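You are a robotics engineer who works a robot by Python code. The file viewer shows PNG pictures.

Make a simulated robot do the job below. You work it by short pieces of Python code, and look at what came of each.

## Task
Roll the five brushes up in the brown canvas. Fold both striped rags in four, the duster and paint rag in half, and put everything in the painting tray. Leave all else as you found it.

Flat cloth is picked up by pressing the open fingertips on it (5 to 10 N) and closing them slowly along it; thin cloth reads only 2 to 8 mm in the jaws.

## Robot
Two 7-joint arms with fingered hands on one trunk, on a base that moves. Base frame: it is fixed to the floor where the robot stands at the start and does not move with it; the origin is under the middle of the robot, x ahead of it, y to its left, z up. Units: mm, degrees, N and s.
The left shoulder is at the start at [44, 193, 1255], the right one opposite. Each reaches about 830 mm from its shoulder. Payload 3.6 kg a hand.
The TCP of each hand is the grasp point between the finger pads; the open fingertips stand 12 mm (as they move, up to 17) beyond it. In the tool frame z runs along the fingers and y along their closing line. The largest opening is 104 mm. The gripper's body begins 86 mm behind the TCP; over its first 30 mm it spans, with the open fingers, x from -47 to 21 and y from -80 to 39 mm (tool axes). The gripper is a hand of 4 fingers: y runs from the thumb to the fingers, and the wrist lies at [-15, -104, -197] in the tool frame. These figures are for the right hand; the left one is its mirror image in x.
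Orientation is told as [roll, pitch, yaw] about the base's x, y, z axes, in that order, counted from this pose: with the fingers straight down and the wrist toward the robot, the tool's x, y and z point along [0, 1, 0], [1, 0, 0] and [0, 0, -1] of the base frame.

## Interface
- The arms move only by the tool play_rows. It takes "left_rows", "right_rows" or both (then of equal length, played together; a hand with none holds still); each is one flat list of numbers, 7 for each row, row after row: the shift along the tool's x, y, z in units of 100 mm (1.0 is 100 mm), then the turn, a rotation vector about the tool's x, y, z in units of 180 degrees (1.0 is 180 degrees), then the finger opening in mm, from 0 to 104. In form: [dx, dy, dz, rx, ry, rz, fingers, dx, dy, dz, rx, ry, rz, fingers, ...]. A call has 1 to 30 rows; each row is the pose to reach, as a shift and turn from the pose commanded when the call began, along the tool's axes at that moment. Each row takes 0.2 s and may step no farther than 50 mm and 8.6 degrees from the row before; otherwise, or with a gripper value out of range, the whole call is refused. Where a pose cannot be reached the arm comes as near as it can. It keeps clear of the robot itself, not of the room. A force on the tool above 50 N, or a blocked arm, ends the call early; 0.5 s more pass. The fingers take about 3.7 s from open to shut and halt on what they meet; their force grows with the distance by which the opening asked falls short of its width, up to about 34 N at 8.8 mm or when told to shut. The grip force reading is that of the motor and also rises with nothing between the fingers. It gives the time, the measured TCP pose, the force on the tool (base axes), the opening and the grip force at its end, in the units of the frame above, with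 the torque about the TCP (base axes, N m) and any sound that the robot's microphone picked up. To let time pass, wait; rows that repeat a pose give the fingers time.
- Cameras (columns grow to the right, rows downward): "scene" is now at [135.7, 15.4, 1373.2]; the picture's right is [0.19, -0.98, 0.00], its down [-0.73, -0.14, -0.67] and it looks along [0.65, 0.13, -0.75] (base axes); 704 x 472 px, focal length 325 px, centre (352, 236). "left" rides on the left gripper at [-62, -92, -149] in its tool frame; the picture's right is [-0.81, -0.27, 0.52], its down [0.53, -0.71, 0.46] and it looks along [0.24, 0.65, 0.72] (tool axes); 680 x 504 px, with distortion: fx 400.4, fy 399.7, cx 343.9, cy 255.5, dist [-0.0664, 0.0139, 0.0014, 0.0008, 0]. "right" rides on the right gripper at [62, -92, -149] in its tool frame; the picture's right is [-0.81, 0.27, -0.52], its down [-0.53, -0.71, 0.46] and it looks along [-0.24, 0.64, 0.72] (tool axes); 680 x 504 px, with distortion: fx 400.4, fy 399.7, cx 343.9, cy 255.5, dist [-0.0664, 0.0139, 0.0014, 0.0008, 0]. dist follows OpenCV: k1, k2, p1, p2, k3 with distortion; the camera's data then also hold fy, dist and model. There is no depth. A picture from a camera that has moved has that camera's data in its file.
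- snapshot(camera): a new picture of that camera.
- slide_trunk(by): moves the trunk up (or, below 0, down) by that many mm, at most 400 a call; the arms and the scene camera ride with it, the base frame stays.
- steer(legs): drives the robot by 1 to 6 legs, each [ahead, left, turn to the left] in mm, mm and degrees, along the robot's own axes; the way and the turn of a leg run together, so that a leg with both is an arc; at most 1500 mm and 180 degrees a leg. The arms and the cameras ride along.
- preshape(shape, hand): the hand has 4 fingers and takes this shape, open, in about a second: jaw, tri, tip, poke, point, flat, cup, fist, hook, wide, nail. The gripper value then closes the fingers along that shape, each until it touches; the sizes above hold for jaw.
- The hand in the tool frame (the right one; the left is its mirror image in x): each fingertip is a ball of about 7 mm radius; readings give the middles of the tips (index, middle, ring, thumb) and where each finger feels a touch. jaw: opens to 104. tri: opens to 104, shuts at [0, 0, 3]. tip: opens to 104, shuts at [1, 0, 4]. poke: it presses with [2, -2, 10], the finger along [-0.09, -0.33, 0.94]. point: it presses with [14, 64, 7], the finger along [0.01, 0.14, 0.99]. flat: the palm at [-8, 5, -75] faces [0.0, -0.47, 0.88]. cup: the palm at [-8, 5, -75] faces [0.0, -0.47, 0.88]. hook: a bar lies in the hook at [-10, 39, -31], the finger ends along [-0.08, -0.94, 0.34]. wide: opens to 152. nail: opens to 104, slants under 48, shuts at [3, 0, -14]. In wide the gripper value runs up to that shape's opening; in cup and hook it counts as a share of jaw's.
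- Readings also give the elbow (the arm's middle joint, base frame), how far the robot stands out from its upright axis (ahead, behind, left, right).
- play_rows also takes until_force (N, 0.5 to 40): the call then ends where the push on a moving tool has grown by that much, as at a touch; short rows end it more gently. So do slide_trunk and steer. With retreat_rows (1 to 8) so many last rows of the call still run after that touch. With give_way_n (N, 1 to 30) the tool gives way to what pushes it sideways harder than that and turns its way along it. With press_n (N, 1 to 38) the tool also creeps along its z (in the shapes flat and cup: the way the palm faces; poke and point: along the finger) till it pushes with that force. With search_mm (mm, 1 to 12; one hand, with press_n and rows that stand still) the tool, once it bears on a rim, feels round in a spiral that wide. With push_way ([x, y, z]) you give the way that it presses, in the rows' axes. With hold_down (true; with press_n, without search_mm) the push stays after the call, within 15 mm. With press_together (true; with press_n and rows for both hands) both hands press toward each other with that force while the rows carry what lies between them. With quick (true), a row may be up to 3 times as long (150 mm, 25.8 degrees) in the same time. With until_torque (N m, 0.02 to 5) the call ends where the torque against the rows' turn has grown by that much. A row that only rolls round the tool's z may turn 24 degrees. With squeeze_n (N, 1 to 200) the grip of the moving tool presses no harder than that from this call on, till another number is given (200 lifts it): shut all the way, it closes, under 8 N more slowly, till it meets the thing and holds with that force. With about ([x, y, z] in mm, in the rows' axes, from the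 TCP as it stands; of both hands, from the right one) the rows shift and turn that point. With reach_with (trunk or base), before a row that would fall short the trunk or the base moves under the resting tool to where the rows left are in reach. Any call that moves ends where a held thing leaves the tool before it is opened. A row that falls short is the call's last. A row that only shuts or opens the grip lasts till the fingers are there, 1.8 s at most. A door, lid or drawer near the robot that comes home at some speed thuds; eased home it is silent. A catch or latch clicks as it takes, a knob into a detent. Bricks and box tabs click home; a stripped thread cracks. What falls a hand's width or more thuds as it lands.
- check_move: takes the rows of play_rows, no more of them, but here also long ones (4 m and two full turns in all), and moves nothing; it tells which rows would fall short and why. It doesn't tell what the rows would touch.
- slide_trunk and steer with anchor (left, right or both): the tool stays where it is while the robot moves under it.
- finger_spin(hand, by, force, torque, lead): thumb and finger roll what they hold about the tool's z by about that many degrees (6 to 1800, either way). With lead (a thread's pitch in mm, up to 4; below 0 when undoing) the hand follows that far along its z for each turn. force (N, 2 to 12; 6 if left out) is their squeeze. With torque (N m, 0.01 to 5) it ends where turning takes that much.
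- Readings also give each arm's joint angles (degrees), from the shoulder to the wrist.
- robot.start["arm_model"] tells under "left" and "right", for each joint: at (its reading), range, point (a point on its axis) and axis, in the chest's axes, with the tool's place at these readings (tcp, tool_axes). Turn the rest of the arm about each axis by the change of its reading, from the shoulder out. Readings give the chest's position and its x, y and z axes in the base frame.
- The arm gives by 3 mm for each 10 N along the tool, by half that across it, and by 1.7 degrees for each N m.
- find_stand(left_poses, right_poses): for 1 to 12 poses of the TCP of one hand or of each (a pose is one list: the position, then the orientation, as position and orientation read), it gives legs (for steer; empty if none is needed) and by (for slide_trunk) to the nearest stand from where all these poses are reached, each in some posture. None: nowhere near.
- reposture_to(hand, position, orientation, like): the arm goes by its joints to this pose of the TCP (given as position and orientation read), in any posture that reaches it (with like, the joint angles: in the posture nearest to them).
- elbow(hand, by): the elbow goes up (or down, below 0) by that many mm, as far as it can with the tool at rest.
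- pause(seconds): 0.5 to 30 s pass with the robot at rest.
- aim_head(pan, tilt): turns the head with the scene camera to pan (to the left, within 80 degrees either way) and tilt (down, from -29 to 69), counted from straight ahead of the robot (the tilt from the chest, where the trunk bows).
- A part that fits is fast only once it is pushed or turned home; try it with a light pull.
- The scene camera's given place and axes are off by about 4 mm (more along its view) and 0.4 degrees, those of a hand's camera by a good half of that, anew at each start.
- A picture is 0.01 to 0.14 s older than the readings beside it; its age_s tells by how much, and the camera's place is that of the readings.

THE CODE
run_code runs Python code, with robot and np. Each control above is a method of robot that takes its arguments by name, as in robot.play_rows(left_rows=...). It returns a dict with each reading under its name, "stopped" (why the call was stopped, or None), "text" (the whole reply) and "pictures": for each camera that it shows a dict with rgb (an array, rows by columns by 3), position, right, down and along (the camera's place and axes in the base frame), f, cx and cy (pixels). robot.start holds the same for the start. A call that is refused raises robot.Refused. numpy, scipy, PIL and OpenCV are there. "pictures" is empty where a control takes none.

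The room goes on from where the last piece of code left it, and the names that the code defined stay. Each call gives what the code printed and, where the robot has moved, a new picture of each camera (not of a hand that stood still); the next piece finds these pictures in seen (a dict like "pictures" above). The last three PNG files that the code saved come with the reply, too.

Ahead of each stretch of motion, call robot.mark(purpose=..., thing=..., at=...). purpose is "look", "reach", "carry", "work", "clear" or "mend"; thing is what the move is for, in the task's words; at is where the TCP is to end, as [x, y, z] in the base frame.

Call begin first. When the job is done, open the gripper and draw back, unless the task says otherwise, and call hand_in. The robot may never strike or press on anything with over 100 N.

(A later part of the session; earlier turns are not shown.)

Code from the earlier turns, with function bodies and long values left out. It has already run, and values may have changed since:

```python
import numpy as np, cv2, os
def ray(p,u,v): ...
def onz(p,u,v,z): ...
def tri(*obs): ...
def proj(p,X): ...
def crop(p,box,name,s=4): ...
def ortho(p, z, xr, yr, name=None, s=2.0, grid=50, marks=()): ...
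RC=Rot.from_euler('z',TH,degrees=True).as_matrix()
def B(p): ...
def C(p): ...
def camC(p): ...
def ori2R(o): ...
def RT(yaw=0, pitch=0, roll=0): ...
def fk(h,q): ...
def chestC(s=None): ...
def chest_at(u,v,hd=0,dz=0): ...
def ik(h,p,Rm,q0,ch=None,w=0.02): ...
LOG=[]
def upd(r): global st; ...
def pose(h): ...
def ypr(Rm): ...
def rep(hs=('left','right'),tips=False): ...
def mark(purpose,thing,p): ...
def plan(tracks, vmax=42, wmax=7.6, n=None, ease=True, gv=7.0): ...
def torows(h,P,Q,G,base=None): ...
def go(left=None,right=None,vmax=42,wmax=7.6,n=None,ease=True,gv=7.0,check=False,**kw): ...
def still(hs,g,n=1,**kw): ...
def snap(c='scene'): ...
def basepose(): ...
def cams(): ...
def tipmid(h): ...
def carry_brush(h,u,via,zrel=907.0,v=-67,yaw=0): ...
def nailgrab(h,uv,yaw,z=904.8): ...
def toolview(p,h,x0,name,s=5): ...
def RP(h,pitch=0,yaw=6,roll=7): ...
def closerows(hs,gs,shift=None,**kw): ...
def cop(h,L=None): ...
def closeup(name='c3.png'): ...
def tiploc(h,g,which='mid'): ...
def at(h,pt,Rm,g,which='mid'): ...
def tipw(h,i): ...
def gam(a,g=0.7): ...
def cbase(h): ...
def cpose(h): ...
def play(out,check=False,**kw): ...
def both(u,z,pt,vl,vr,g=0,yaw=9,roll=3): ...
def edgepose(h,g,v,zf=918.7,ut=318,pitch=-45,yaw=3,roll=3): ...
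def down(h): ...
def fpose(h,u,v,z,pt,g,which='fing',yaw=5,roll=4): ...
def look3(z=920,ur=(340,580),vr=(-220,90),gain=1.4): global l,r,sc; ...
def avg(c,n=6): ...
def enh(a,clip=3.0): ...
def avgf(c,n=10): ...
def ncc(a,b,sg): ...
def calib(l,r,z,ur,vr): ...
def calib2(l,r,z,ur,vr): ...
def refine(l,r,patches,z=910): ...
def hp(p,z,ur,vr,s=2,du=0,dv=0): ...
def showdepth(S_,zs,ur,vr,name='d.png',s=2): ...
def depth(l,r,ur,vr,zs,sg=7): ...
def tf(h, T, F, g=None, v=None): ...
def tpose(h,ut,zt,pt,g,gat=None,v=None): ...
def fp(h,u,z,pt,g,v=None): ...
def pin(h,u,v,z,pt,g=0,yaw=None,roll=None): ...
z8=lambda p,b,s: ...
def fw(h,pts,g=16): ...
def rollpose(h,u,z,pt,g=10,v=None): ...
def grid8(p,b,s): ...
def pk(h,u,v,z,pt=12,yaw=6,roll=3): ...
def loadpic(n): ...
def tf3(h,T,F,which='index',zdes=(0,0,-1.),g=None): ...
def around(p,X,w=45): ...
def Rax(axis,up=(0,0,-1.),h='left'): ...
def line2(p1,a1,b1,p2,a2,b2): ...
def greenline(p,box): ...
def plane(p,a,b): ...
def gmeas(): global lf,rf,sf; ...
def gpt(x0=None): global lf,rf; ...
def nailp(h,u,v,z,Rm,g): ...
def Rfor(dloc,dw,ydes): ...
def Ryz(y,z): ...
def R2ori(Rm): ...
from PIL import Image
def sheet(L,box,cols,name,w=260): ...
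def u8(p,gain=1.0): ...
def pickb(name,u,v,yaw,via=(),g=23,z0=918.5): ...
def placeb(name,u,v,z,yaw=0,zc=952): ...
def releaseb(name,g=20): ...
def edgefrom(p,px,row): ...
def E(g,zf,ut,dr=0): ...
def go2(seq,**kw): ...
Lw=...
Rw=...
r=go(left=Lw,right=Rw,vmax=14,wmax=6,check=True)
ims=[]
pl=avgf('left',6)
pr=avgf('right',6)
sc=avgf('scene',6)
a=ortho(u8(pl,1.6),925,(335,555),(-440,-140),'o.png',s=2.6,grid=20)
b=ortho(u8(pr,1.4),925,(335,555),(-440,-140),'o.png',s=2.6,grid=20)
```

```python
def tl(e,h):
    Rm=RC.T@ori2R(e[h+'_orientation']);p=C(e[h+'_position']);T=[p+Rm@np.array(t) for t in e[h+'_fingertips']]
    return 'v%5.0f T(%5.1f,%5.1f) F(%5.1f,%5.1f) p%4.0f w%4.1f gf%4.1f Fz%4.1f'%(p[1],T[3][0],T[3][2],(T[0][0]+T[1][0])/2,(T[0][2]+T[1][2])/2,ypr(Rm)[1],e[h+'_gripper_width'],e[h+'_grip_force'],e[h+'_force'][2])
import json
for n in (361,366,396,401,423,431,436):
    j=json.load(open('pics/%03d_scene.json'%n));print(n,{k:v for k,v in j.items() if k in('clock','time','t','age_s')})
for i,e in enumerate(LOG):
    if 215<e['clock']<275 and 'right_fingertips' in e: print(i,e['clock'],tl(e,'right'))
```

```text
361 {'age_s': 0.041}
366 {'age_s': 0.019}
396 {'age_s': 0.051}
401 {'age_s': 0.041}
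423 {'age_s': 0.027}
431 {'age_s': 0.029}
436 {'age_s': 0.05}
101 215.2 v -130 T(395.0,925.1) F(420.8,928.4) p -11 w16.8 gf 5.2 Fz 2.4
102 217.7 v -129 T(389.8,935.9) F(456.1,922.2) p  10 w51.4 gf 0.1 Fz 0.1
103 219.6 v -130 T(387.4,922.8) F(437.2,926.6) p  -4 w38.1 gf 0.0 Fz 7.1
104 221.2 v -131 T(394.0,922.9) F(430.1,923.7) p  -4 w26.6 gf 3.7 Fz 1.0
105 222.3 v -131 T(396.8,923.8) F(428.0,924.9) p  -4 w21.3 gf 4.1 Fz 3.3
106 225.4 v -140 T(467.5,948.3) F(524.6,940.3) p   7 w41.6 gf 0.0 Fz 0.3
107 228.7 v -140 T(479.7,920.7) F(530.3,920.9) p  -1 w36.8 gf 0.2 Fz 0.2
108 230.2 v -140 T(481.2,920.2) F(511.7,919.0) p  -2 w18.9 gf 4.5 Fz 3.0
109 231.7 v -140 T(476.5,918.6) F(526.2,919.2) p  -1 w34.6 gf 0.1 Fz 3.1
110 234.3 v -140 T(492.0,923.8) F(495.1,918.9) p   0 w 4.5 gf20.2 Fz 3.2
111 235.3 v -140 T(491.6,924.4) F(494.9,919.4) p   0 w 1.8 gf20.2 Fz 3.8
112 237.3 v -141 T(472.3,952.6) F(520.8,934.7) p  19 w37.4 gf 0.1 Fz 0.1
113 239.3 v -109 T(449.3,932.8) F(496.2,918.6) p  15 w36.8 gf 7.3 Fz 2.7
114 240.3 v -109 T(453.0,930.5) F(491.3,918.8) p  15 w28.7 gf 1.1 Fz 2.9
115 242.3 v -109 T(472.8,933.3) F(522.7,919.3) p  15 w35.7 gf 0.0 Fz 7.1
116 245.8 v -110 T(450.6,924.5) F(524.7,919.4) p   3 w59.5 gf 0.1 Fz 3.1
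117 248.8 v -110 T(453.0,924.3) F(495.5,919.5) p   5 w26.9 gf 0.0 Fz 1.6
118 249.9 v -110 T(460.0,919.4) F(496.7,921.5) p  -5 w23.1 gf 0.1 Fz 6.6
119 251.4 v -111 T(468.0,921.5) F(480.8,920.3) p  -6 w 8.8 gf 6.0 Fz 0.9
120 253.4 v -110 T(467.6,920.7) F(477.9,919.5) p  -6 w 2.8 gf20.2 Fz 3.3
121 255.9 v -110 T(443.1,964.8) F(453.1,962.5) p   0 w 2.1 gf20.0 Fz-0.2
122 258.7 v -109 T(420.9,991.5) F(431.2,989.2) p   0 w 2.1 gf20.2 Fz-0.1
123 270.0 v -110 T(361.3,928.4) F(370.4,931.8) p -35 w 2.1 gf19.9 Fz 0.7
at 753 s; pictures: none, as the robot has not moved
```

```python
YR=[2,1];VL,VR=-214,-372
def TF(T,F,g=None,dr=0): return dict(left=tf('left',T,F,g),right=tf('right',(T[0]+dr,T[1]),(F[0]+dr,F[1]),g))
mark('reach','brown canvas',(482,-293,924))
go2([TF((446,965),(510,957)),TF((449,938),(514,932))],vmax=18);
go2([TF((451,923.5),(516,917.2))],n=3,ease=False,until_force=3.5);rep(tips=True)
```

```text
STOPPED stopped in row 3 (left hand): the force on the tool changed by as much as was asked; the commanded pose now lies on the row's line, as far along as the tool got
t 755.6 stopped: stopped in row 3 (left hand): the force on the tool changed by as much as was asked; the commanded pose now lies on the row's line, as far along as the tool got
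  left [ 481.9 -214.2  934.2] ypr [-2.2  3.7 -1.3] w 50.0 gf 0.0 F [-1.  -0.7  0.8] q [74, 33, -91, 100, 35, -68, 77] elb [ 266.   62. 1199.]
    tips [[-6.1, 30.9, 4.2], [11.2, 32.0, 3.5], [28.6, 32.7, 0.1], [-0.4, -33.4, 2.9]] -> [[512.2, -221.5, 928.2], [514.0, -204.3, 928.4], [515.6, -186.8, 931.3], [448.4, -213.3, 933.5]] {'left_touch': [None, [12.5, 61.0, -30.2], None, None]}
  right [ 481.6 -372.7  933. ] ypr [2.  4.2 1.3] w 50.0 gf 0.1 F [0.1 0.1 0.3] q [45, 29, -50, 102, 23, -80, 49] elb [ 196. -603. 1094.]
    tips [[5.7, 32.5, 4.6], [-11.2, 32.0, 4.4], [-27.7, 33.1, 0.1], [-0.9, -33.1, 2.4]] -> [[513.5, -365.7, 926.2], [513.5, -382.7, 926.0], [515.5, -399.2, 929.8], [448.5, -374.7, 933.0]] {}
  extra {"left joints allow a turn about the tool's z of": [130.0, -120.0], "right joints allow a turn about the tool's z of": [60.0, -130.0], 'stopped in row 3 (left hand)': "the force on the tool changed by as much as was asked; the commanded pose now lies on the row's line, as far along as the tool got"}
at 756 s; pictures: scene, right, left
```

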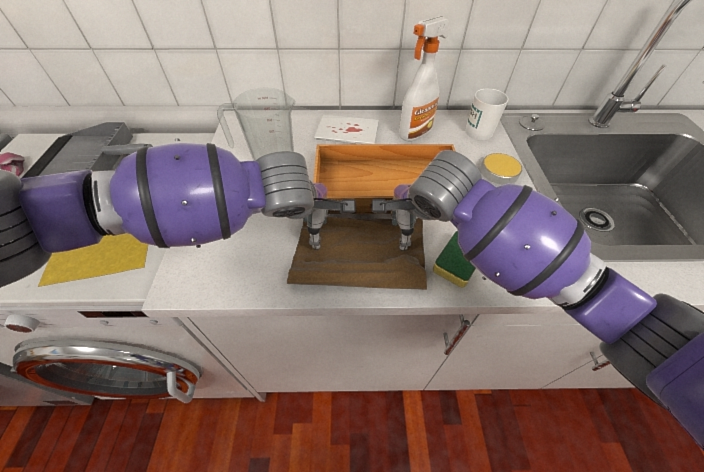

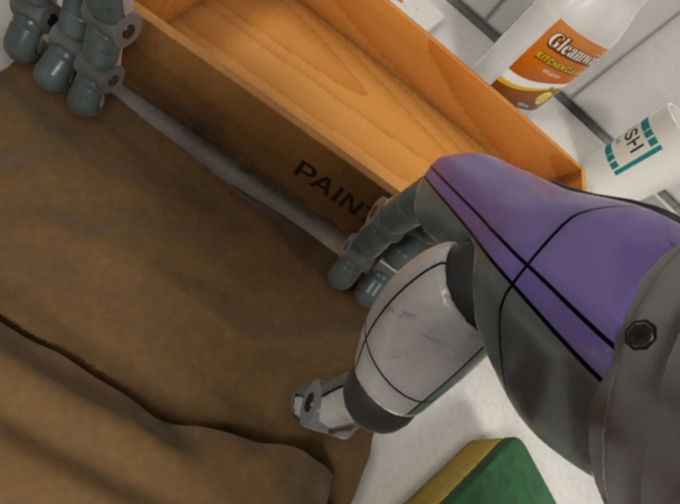

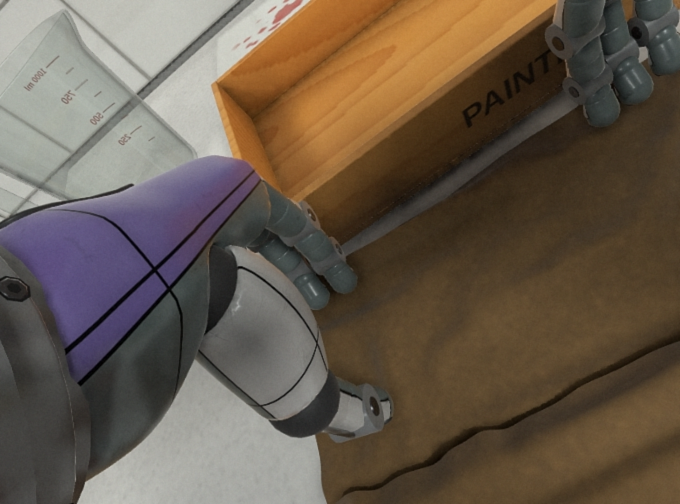

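```python
mark('work','brown canvas',(445,-293,921))
go2([TF((440,927),(504.5,926)),TF((439,917.6),(503.5,917.4))],n=4,ease=False);rep(tips=True)
go(left=[tf('left',(409,917.6),(473.5,917.4))],right=[tf('right',(415,917.6),(479.5,917.4))],vmax=5,ease=False);rep(tips=True)
pl=avgf('left',6);pr=avgf('right',6);sc=avgf('scene',6)
a=ortho(u8(pl,1.6),914,(315,555),(-440,-140),'o.png',s=2.6,grid=20);b=ortho(u8(pr,1.4),914,(315,555),(-440,-140),'o.png',s=2.6,grid=20)
Image.fromarray(np.hstack([a,b])).save('o.png')
```

```text
t 756.8 stopped: None
  left [ 471.6 -214.3  922.3] ypr [-1.7 -0.6 -0.7] w 50.0 gf 0.1 F [-0.1 -0.7  3.9] q [71, 34, -92, 104, 26, -69, 82] elb [ 258.   66. 1186.]
    tips [[-6.1, 30.9, 4.2], [11.2, 32.0, 3.5], [28.6, 32.7, 0.1], [-0.4, -33.4, 2.9]] -> [[502.3, -221.4, 918.5], [503.9, -204.1, 919.0], [505.1, -186.7, 922.2], [438.2, -213.8, 919.1]] {}
  right [ 472.1 -371.   922.6] ypr [ 2.  -0.8  0.9] w 50.0 gf 0.1 F [ 0.3 -0.4  3.7] q [40, 31, -52, 106, 16, -76, 52] elb [ 178. -610. 1084.]
    tips [[5.7, 32.5, 4.6], [-11.2, 32.0, 4.4], [-27.7, 33.1, 0.1], [-0.9, -33.1, 2.4]] -> [[504.4, -364.1, 918.5], [504.5, -381.0, 918.5], [506.1, -397.5, 922.5], [439.0, -373.0, 919.7]] {'right_touch': [None, None, None, [2.7, -37.3, 11.6]]}
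  extra {"left joints allow a turn about the tool's z of": [50.0, -150.0], "right joints allow a turn about the tool's z of": [60.0, -200.0]}
t 758.7 stopped: None
  left [ 441.3 -213.7  922.3] ypr [-2.2 -0.6 -1.2] w 49.7 gf 0.1 F [ 0.4 -0.7  2.5] q [69, 36, -93, 110, 24, -72, 85] elb [ 248.   78. 1180.]
    tips [[-6.1, 30.9, 4.2], [11.2, 32.0, 3.5], [28.6, 32.7, 0.1], [-0.2, -31.1, 2.6]] -> [[472.0, -221.1, 918.6], [473.8, -203.8, 918.9], [475.1, -186.4, 921.9], [410.3, -212.8, 919.4]] {}
  right [ 447.9 -371.7  922.6] ypr [ 2.  -1.1  1. ] w 50.0 gf 0.0 F [ 0.9 -0.3  2.9] q [38, 33, -52, 111, 14, -78, 54] elb [ 164. -619. 1080.]
    tips [[5.7, 32.5, 4.6], [-11.2, 32.0, 4.4], [-27.7, 33.1, 0.1], [0.3, -31.3, 3.5]] -> [[480.3, -364.8, 918.7], [480.4, -381.7, 918.6], [482.0, -398.2, 922.7], [416.7, -372.4, 918.5]] {'right_touch': [None, None, None, [4.7, -36.0, 12.3]]}
  extra {"left joints allow a turn about the tool's z of": [50.0, -110.0], "right joints allow a turn about the tool's z of": [60.0, -210.0]}
at 759 s; pictures: scene, right, left, o.png
```

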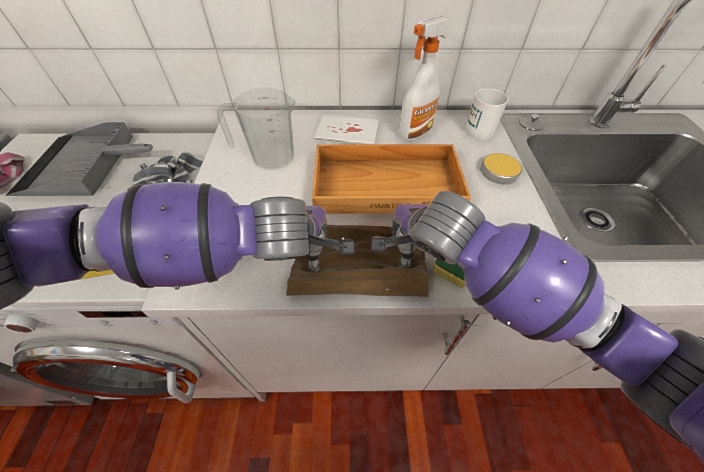

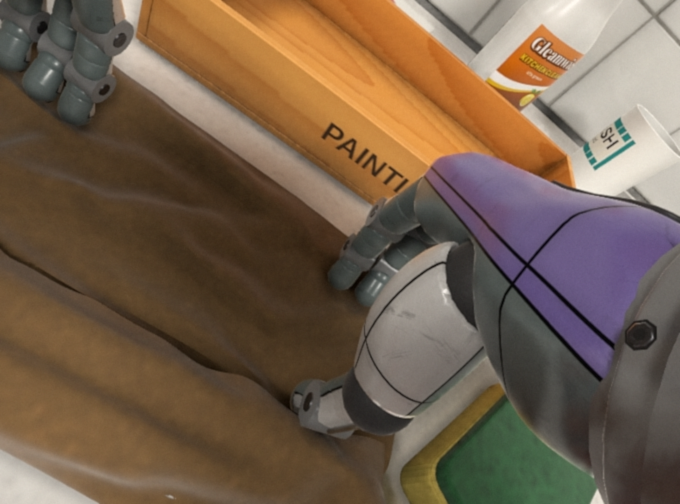

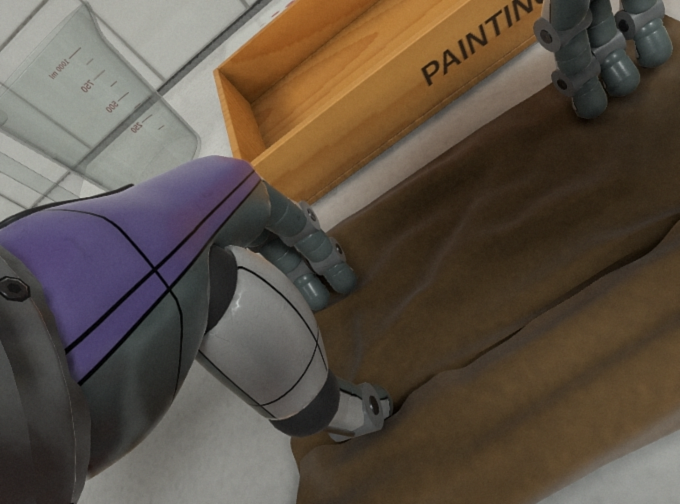

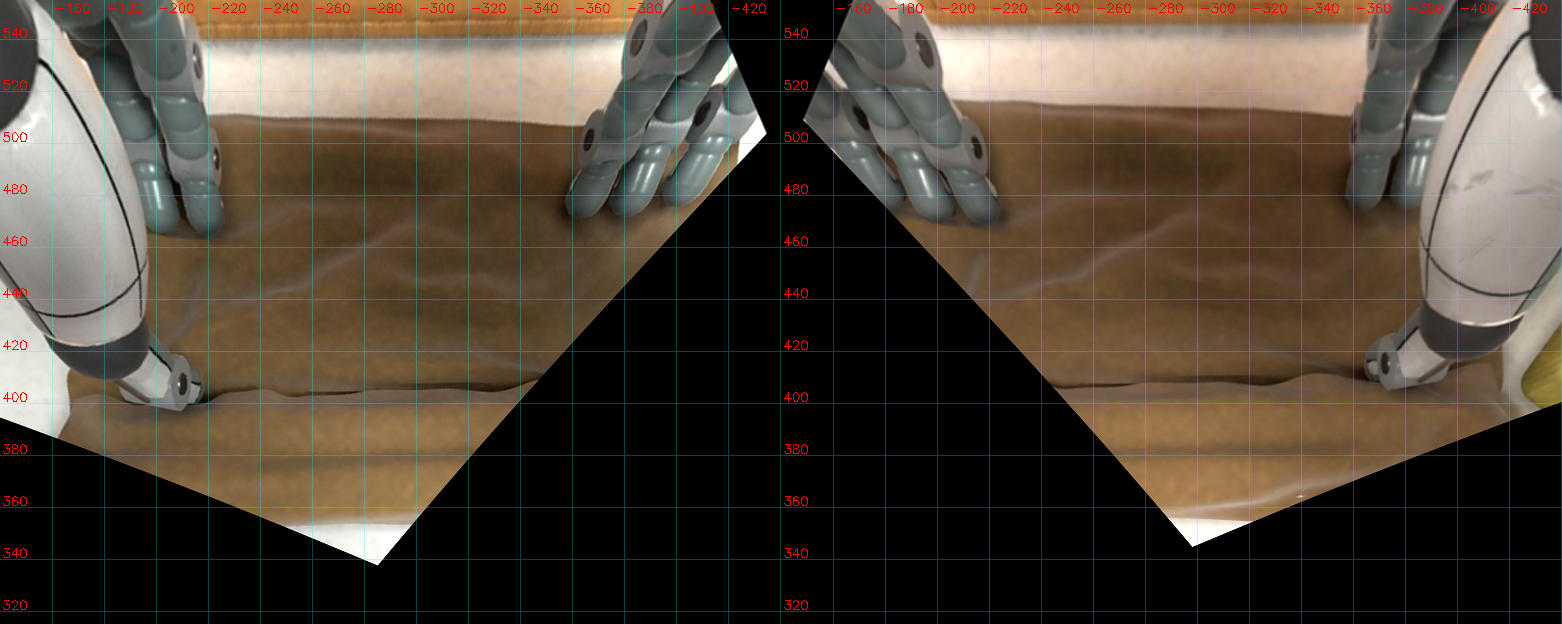

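```python
mark('reach','brown canvas',(469,-293,924))
go2([TF((418,930),(482,929)),TF((436,930),(500.5,925)),TF((437.5,923.5),(502,916.8),dr=-1)],vmax=9,ease=False);rep(tips=True)
mark('work','brown canvas',(453,-293,924))
go2([TF((436,923),(470,916.8))],n=6,ease=False);rep(tips=True)
pl=avgf('left',4);pr=avgf('right',4)
```

```text
t 760.2 stopped: None
  left [ 471.2 -214.1  925.6] ypr [-1.8  4.4 -0.9] w 50.0 gf 0.0 F [-0.1 -0.8  0.4] q [73, 33, -91, 101, 34, -69, 78] elb [ 264.   63. 1193.]
    tips [[-6.1, 30.9, 4.2], [11.2, 32.0, 3.5], [28.6, 32.7, 0.1], [0.4, -33.5, 3.3]] -> [[501.5, -221.2, 919.1], [503.2, -204.0, 919.5], [504.7, -186.5, 922.5], [437.6, -212.7, 924.9]] {}
  right [ 469.3 -372.4  925.2] ypr [2.  4.4 1.1] w 50.0 gf 0.1 F [-0.1 -0.2  0.6] q [42, 30, -50, 104, 22, -80, 49] elb [ 187. -605. 1088.]
    tips [[5.7, 32.5, 4.6], [-11.2, 32.0, 4.4], [-27.7, 33.1, 0.1], [0.4, -33.5, 2.6]] -> [[501.1, -365.5, 918.2], [501.2, -382.4, 918.1], [503.2, -398.9, 922.0], [435.7, -373.1, 925.2]] {}
  extra {"left joints allow a turn about the tool's z of": [50.0, -130.0], "right joints allow a turn about the tool's z of": [60.0, -140.0]}
t 761.8 stopped: None
  left [ 453.1 -213.8  922.9] ypr [-1.9  8.1 -1.3] w 20.3 gf 12.4 F [ 0.3 -0.8  0.6] q [73, 34, -91, 103, 38, -71, 77] elb [ 261.   66. 1192.]
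    tips [[-4.6, 9.8, 1.8], [10.7, 16.3, 1.6], [28.1, 13.3, -0.6], [-1.1, -8.4, -0.1]] -> [[462.4, -218.7, 919.8], [469.3, -203.6, 918.8], [467.1, -186.1, 921.0], [444.7, -214.6, 924.2]] {}
  right [ 453.1 -371.8  922.5] ypr [2.  8.3 1.4] w 17.1 gf 10.9 F [-0.2 -0.3  1.4] q [42, 30, -50, 104, 25, -83, 49] elb [ 186. -605. 1087.]
    tips [[6.2, 12.6, 1.7], [-11.7, 11.9, 1.9], [-28.3, 13.9, -0.5], [1.7, -1.0, -2.0]] -> [[465.1, -365.1, 919.1], [465.0, -383.0, 918.6], [467.8, -399.6, 920.3], [452.4, -370.1, 924.7]] {}
  extra {"left joints allow a turn about the tool's z of": [140.0, -130.0], "right joints allow a turn about the tool's z of": [50.0, -140.0]}
at 763 s; pictures: scene, right, left
```

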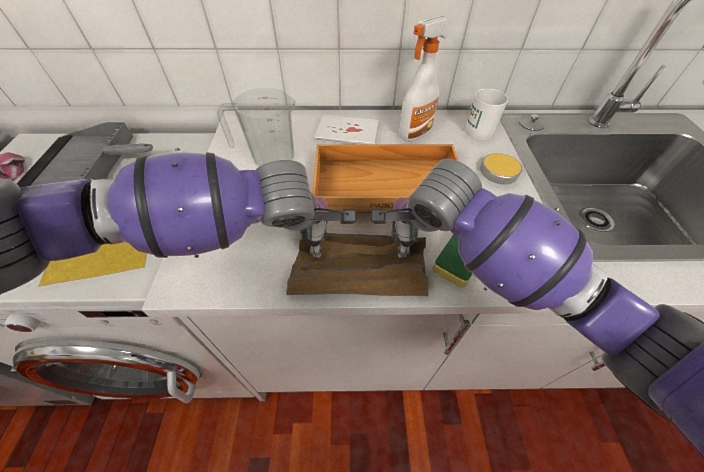

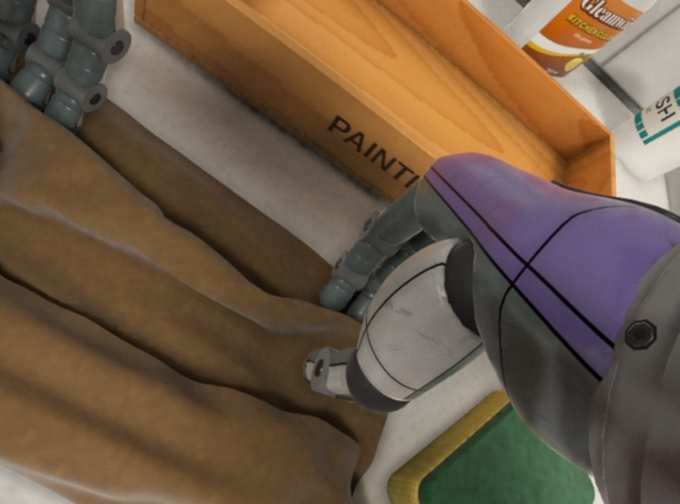

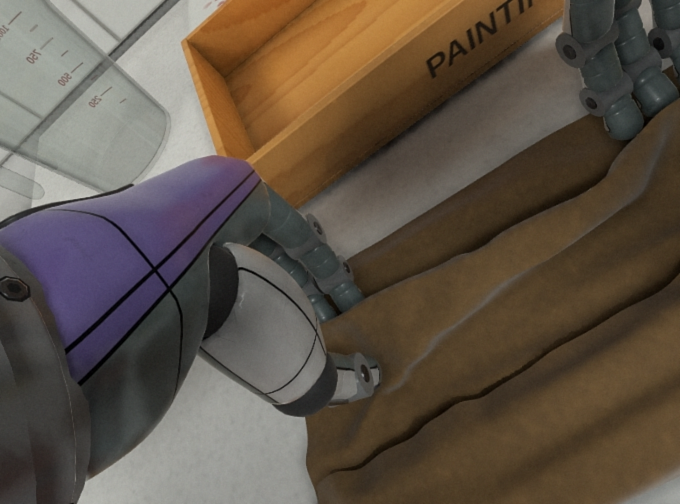

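```python
mark('reach','brown canvas',(444,-293,922))
go2([TF((436,916.8),(470,919.3))],n=2,ease=False);rep(tips=True)
go2([TF((436,917),(460,919.3)),TF((437,917.5),(451.4,919),g=0)],n=4,ease=False,squeeze_n=20);still(['left','right'],0,4);rep(tips=True)
pl=avgf('left',4);pr=avgf('right',4)
```

```text
t 763.9 stopped: None
  left [ 452.9 -214.2  924.3] ypr [-2.2 -6.4 -0.9] w 20.6 gf 0.0 F [-1.2 -0.7  6.7] q [69, 36, -94, 111, 16, -72, 88] elb [ 246.   78. 1178.]
    tips [[-5.5, 16.9, 4.3], [11.4, 18.4, 3.7], [28.4, 18.2, -0.4], [0.2, -18.1, 2.8]] -> [[469.9, -220.5, 922.0], [472.0, -203.6, 922.5], [472.1, -186.6, 926.3], [435.2, -213.4, 919.5]] {'left_touch': [None, None, None, [-3.7, -20.3, 11.6]]}
  right [ 453.1 -372.   924.6] ypr [ 2.1 -6.6  0.6] w 19.2 gf 0.1 F [ 0.3 -0.2  3.8] q [36, 34, -53, 113, 8, -75, 57] elb [ 155. -624. 1077.]
    tips [[6.7, 17.2, 4.3], [-11.1, 17.7, 4.4], [-27.4, 17.1, -0.2], [0.1, -16.0, 2.8]] -> [[470.4, -364.6, 922.4], [471.6, -382.3, 922.1], [471.1, -398.7, 926.5], [437.5, -372.4, 920.0]] {'right_touch': [None, None, None, [3.8, -18.8, 12.0]]}
  extra {"left joints allow a turn about the tool's z of": [70.0, -110.0], "right joints allow a turn about the tool's z of": [70.0, -220.0]}
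t 766.3 stopped: None
  left [ 443.8 -214.3  923.1] ypr [ -1.8 -11.2  -0.8] w 6.3 gf 19.8 F [ 0.5 -0.9  0.4] q [66, 37, -95, 114, 7, -74, 92] elb [ 238.   81. 1167.]
    tips [[-7.7, 8.7, 2.4], [11.3, 6.1, 2.3], [27.7, 4.9, -0.3], [-2.7, -2.5, -0.8]] -> [[452.5, -222.3, 922.5], [450.6, -203.2, 921.9], [449.5, -186.7, 924.0], [441.1, -216.9, 923.4]] {}
  right [ 443.9 -372.6  921.2] ypr [  2.2 -11.1   0.6] w 4.9 gf 20.5 F [ 0.1 -0.   0.4] q [32, 35, -54, 116, 0, -72, 60] elb [ 137. -630. 1071.]
    tips [[6.8, 10.7, 4.1], [-10.8, 7.5, 3.1], [-28.3, 3.4, 0.4], [0.0, -1.5, -1.0]] -> [[454.9, -365.3, 919.3], [452.3, -383.1, 919.5], [448.5, -400.7, 921.2], [442.3, -372.7, 921.9]] {}
  extra {'left_mean force': [0.75, -0.73, 0.49], 'right_mean force': [0.2, 0.01, 0.5], "left joints allow a turn about the tool's z of": [80.0, -100.0], "right joints allow a turn about the tool's z of": [70.0, -240.0]}
at 766 s; pictures: scene, right, left
```

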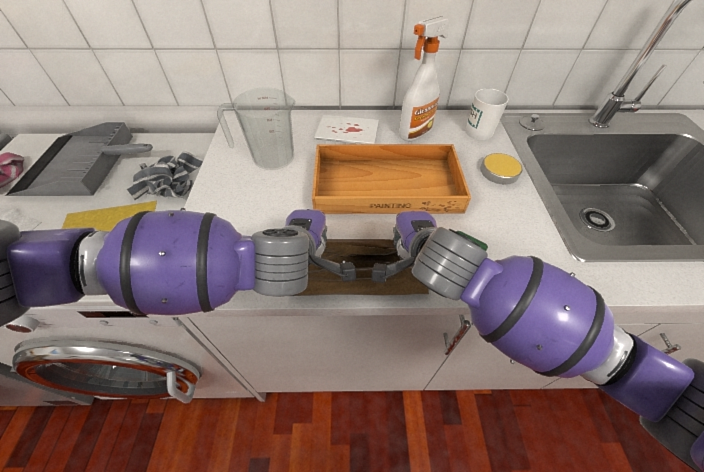

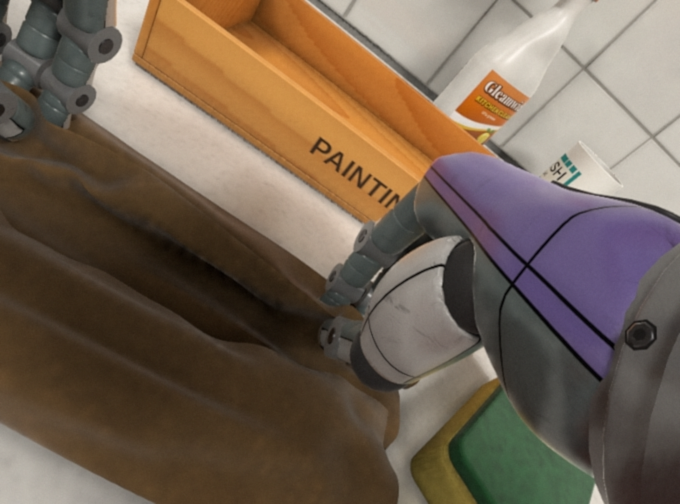

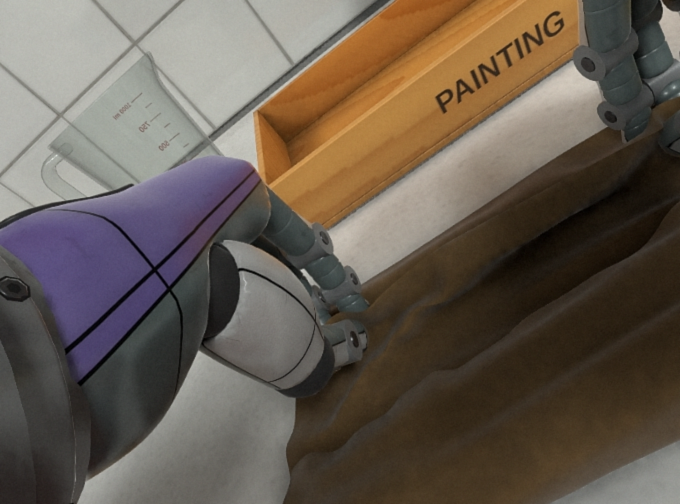

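```python
mark('work','brown canvas',(424,-293,955))
go(left=[pin('left',441,VL,933,-11),pin('left',424,VL,952,-14)],right=[pin('right',441,VR,932,-11),pin('right',424,VR,952,-14)],vmax=9,ease=False);rep(tips=True)
pl=avgf('left',6);pr=avgf('right',6);sc=avgf('scene',4)
Image.fromarray(np.hstack([z8(pl,(260,120,680,504),1.9),z8(pr,(0,120,420,504),1.9)])).save('a.png')
```

```text
t 767.8 stopped: None
  left [ 423.5 -213.   954.6] ypr [ -2.4 -13.9  -0.3] w 6.3 gf 20.0 F [ 0.5 -0.8  0.4] q [68, 39, -96, 122, 5, -81, 93] elb [ 236.   91. 1175.]
    tips [[-7.7, 8.7, 2.4], [11.3, 6.1, 2.3], [27.7, 4.9, -0.3], [-2.7, -2.5, -0.8]] -> [[432.2, -221.1, 954.4], [430.4, -202.0, 953.8], [429.4, -185.6, 955.9], [420.7, -215.6, 954.8]] {}
  right [ 423.5 -372.   954.6] ypr [  1.7 -14.    0.6] w 4.5 gf 20.0 F [0.3 0.  0. ] q [30, 37, -53, 124, -3, -77, 61] elb [ 128. -638. 1073.]
    tips [[6.1, 9.3, 4.2], [-10.8, 7.5, 3.1], [-28.3, 3.4, 0.4], [0.0, -1.5, -1.0]] -> [[433.3, -365.5, 952.8], [431.8, -382.5, 953.3], [427.8, -400.1, 954.7], [421.8, -372.0, 955.2]] {}
  extra {"left joints allow a turn about the tool's z of": [80.0, -50.0], "right joints allow a turn about the tool's z of": [60.0, -270.0]}
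at 768 s; pictures: scene, right, left, a.png
```

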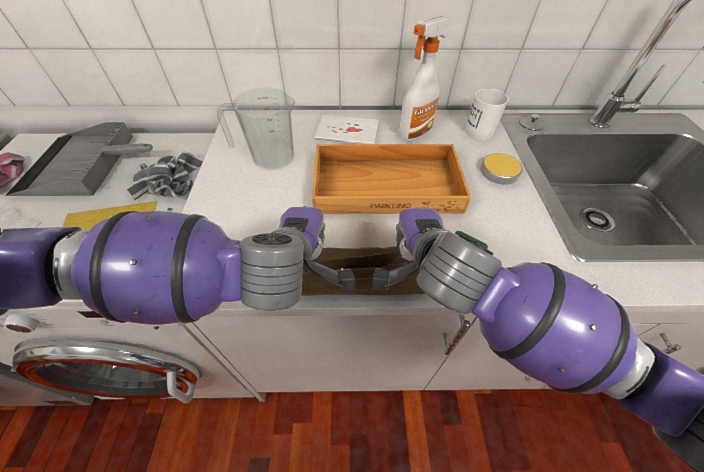

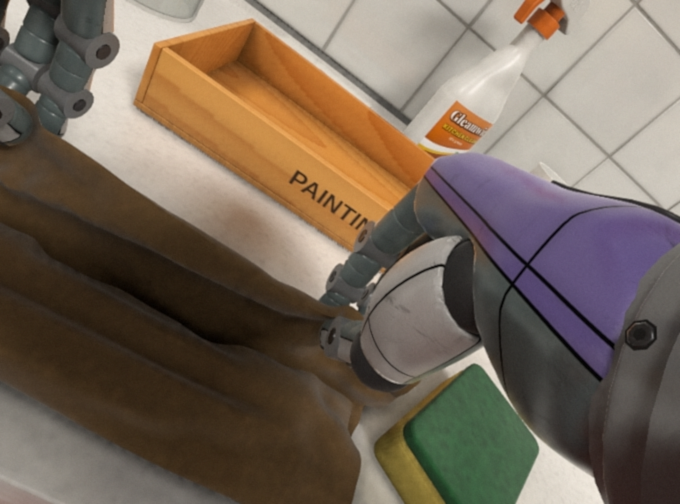

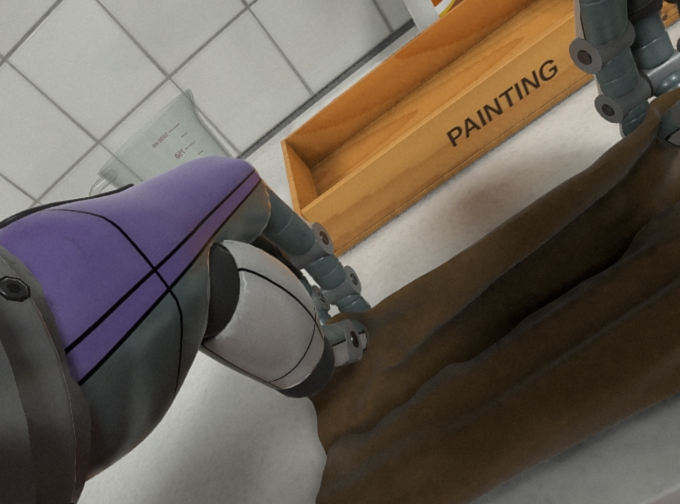

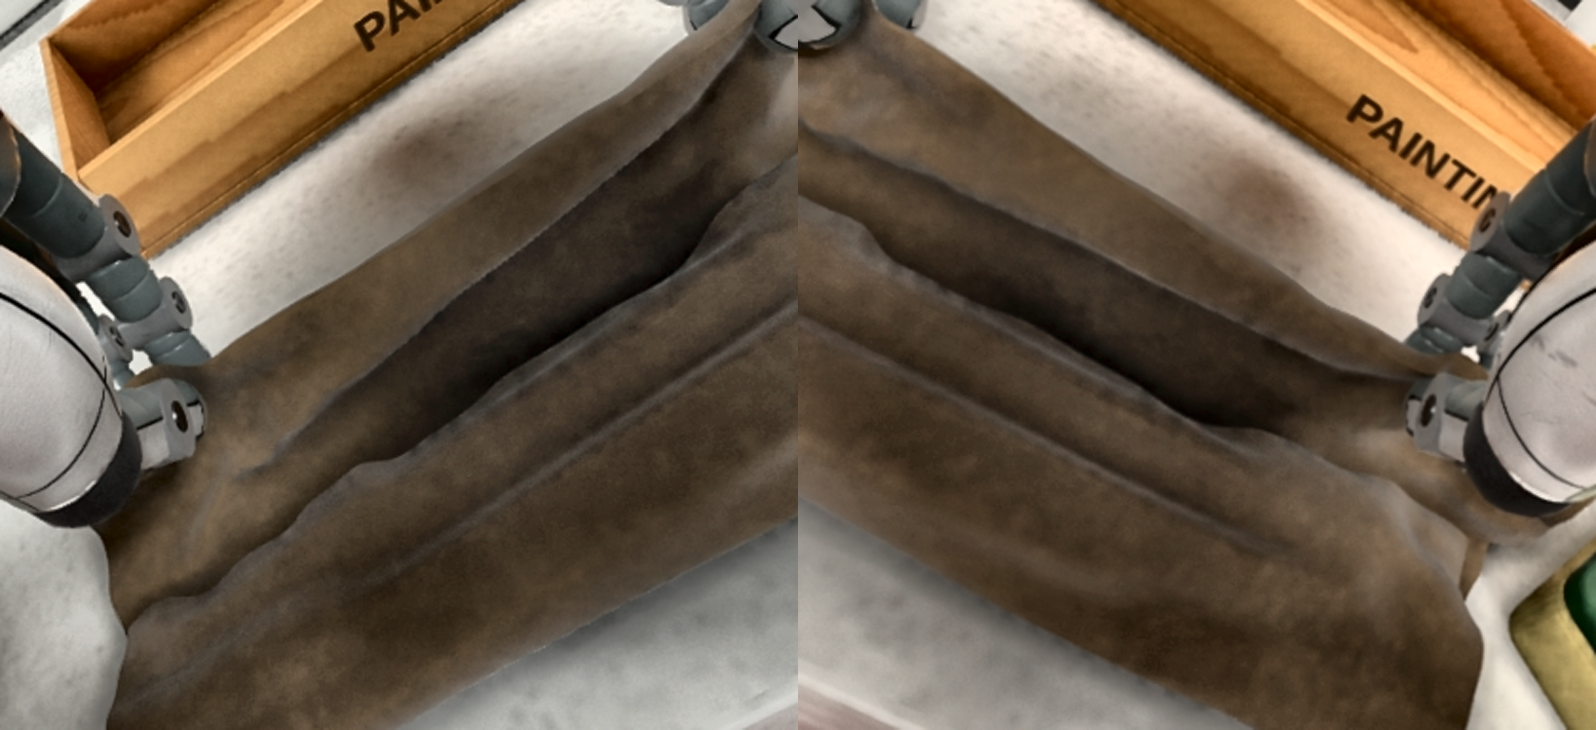

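```python
W=[(412,961,-20),(396,963,-30),(382,959,-42),(373,953,-50)]
Lw=[pin('left',u,VL+1,z,pt) for u,z,pt in W];Rw=[pin('right',u,VR-1,z,pt) for u,z,pt in W]
r=go(left=Lw,right=Rw,vmax=9,wmax=5,check=True)
if 'every row' in r['text']:
    mark('work','brown canvas',(371,-293,955))
    go(left=Lw,right=Rw,vmax=9,wmax=5);rep(tips=True)
    pl=avgf('left',6);pr=avgf('right',6);sc=avgf('scene',8)
    Image.fromarray(np.hstack([z8(pl,(260,60,680,444),1.9),z8(pr,(0,60,420,444),1.9)])).save('a.png')
    Image.fromarray(grid8(sc,(270,220,450,335),7)).save('b.png')
```

```text
10 rows; every row is in reach
left fingertips at the last pose, as now bent (base frame): [[428.0, -96.0, 960.0], [420.0, -79.0, 958.0], [413.0, -63.0, 959.0], [416.0, -93.0, 954.0]]
right fingertips at the last pose, as now bent (base frame): [[473.0, -234.0, 960.0], [477.0, -251.0, 959.0], [479.0, -268.0, 959.0], [465.0, -243.0, 954.0]]
t 770.5 stopped: None
  left [ 369.9 -213.8  954.7] ypr [ -3.1 -50.    1.5] w 4.2 gf 19.6 F [ 1.4 -0.8  0.2] q [52, 35, -113, 119, -54, -98, 106] elb [ 192.   74. 1108.]
    tips [[-5.2, 10.2, 4.3], [11.3, 6.1, 2.3], [27.4, 3.0, -0.3], [-0.1, -1.0, -0.9]] -> [[379.6, -219.4, 959.7], [376.0, -202.7, 958.1], [372.5, -186.5, 957.7], [368.6, -213.8, 954.5]] {}
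  right [ 370.6 -372.6  955.2] ypr [  3.4 -50.   -1.4] w 4.5 gf 19.3 F [ 0.3  0.4 -0.2] q [8, 40, -62, 121, -71, -63, 93] elb [  28. -651. 1055.]
    tips [[6.1, 9.3, 4.2], [-10.8, 7.5, 3.1], [-28.3, 3.4, 0.4], [-0.3, -0.9, 0.8]] -> [[379.5, -366.1, 959.5], [378.2, -383.0, 959.1], [374.2, -400.7, 958.0], [370.6, -372.9, 954.0]] {}
  extra {"left joints allow a turn about the tool's z of": [290.0, -110.0], "right joints allow a turn about the tool's z of": [30.0, -290.0]}
at 771 s; pictures: scene, right, left, a.png, b.png
```

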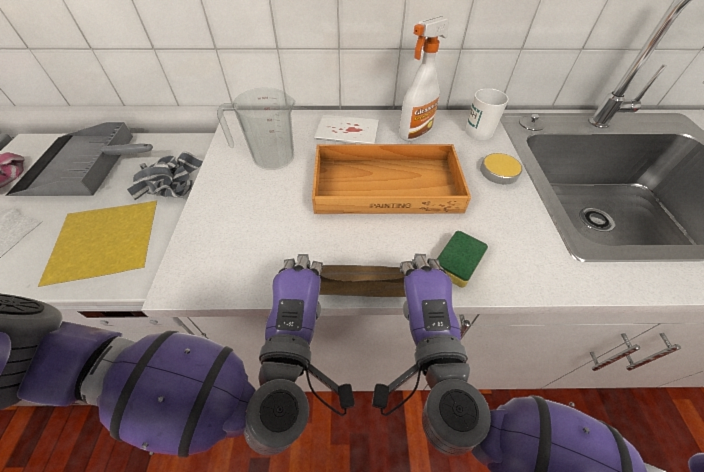

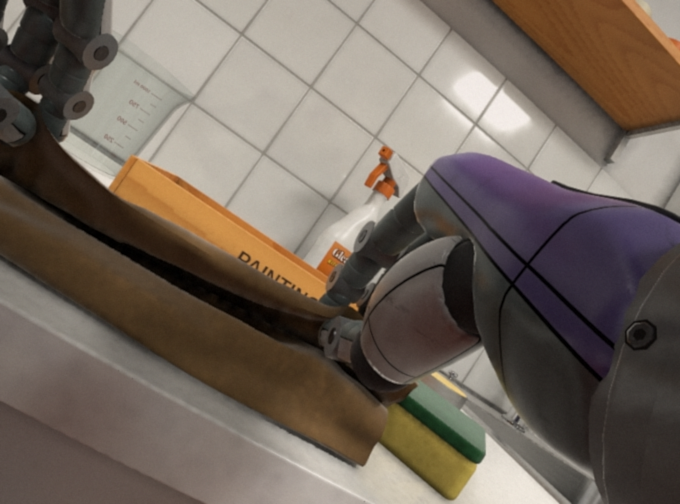

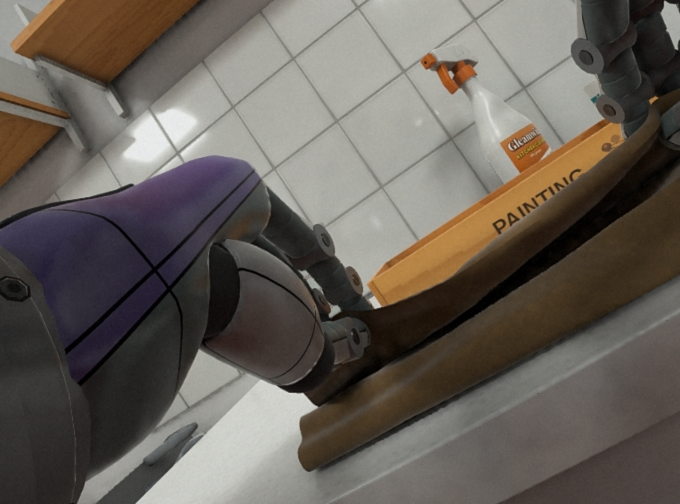

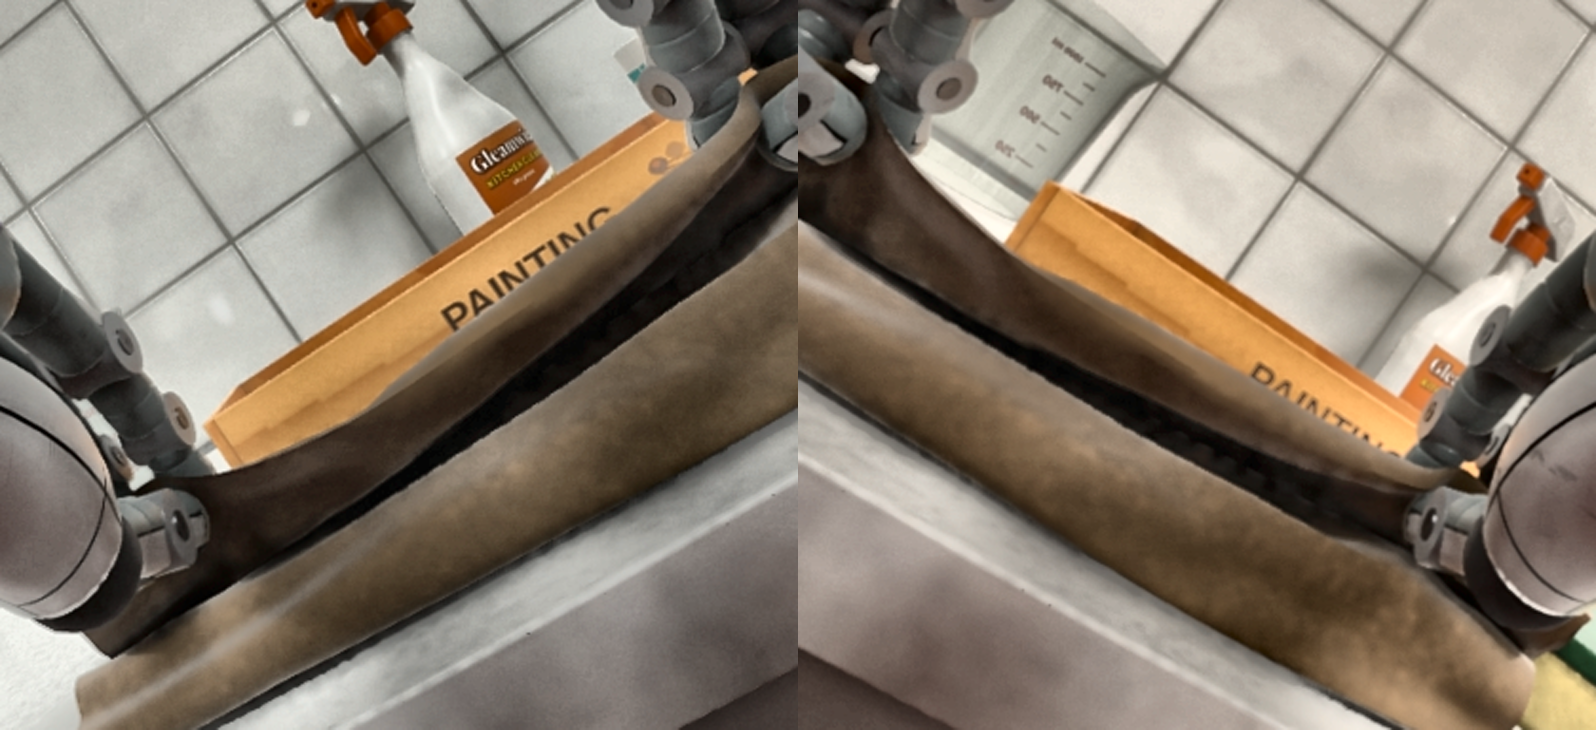

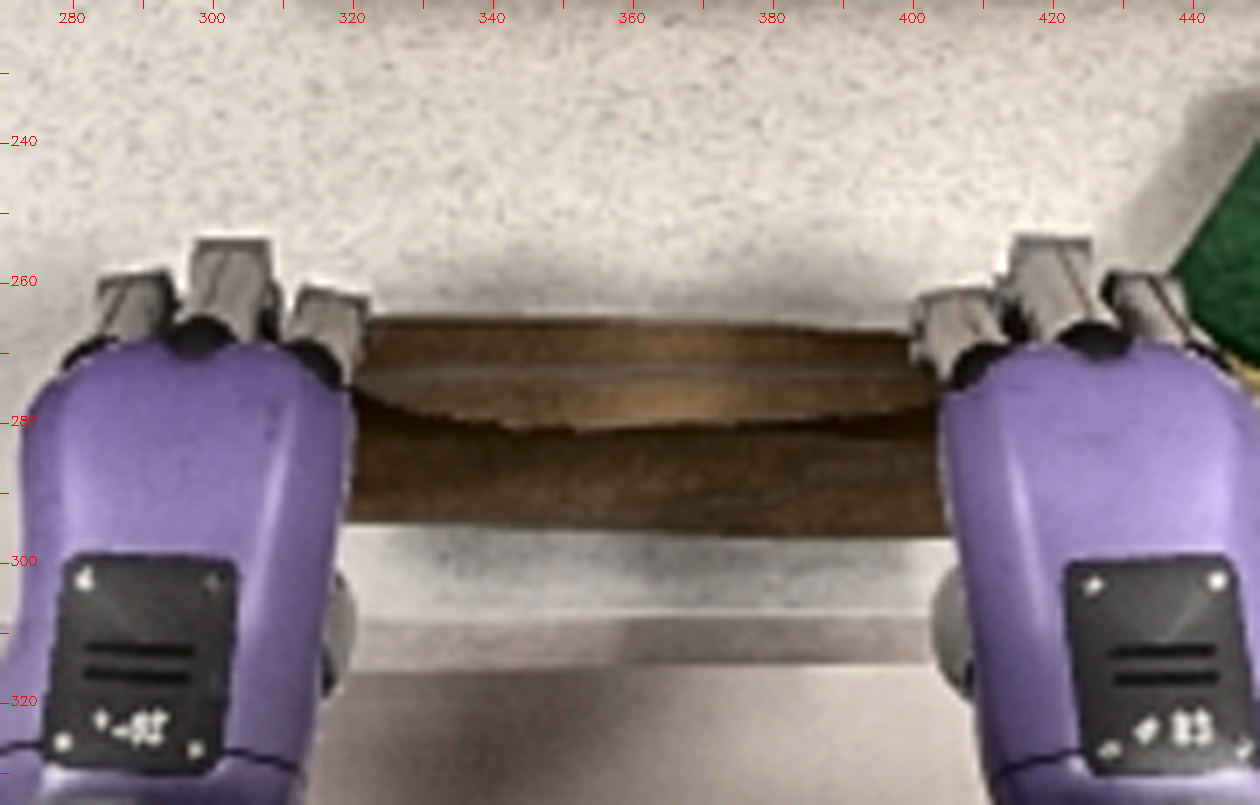

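```python
VL,VR=-213,-373
mark('work','brown canvas',(362,-293,953))
go(left=[pin('left',364,VL,951,-52)],right=[pin('right',365,VR,951,-52)],n=2,ease=False)
mark('clear','brown canvas',(322,-293,962))
def TP(u,z,pt,g): return dict(left=tpose('left',u,z,pt,g),right=tpose('right',u,z,pt,g))
go2([TP(358,947,-52,20),TP(345,946,-52,30),TP(312,940,-52,30)],vmax=9,gv=7);rep(tips=True)
pl=avgf('left',6);pr=avgf('right',6);sc=avgf('scene',8)
Image.fromarray(np.hstack([z8(pl,(260,60,680,444),1.9),z8(pr,(0,60,420,444),1.9)])).save('a.png')
Image.fromarray(grid8(sc,(270,220,450,335),7)).save('b.png')
```

```text
t 774.1 stopped: None
  left [ 323.5 -212.9  958.2] ypr [ -3.3 -52.1   1.7] w 28.3 gf 0.0 F [ 1.8 -0.4  0.1] q [39, 38, -107, 122, -67, -98, 100] elb [ 143.   83. 1079.]
    tips [[-6.2, 22.1, 3.8], [11.6, 22.1, 3.7], [27.8, 23.2, 0.2], [0.7, -23.4, 2.2]] -> [[339.8, -220.0, 973.2], [340.3, -202.2, 973.6], [338.8, -186.0, 976.9], [310.9, -211.4, 938.4]] {}
  right [ 323.9 -373.5  959.2] ypr [  3.2 -52.   -1.6] w 28.3 gf 0.0 F [ 0.3 -0.2 -0.1] q [3, 42, -66, 124, -80, -68, 96] elb [   4. -659. 1061.]
    tips [[6.0, 22.5, 4.1], [-11.3, 21.9, 3.6], [-28.4, 23.0, 0.0], [0.3, -23.2, 2.7]] -> [[340.7, -366.7, 974.3], [340.5, -384.0, 974.4], [339.0, -401.1, 977.8], [311.7, -374.0, 939.3]] {}
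  extra {"left joints allow a turn about the tool's z of": [280.0, -70.0], "right joints allow a turn about the tool's z of": [10.0, -280.0]}
at 774 s; pictures: scene, right, left, a.png, b.png
```

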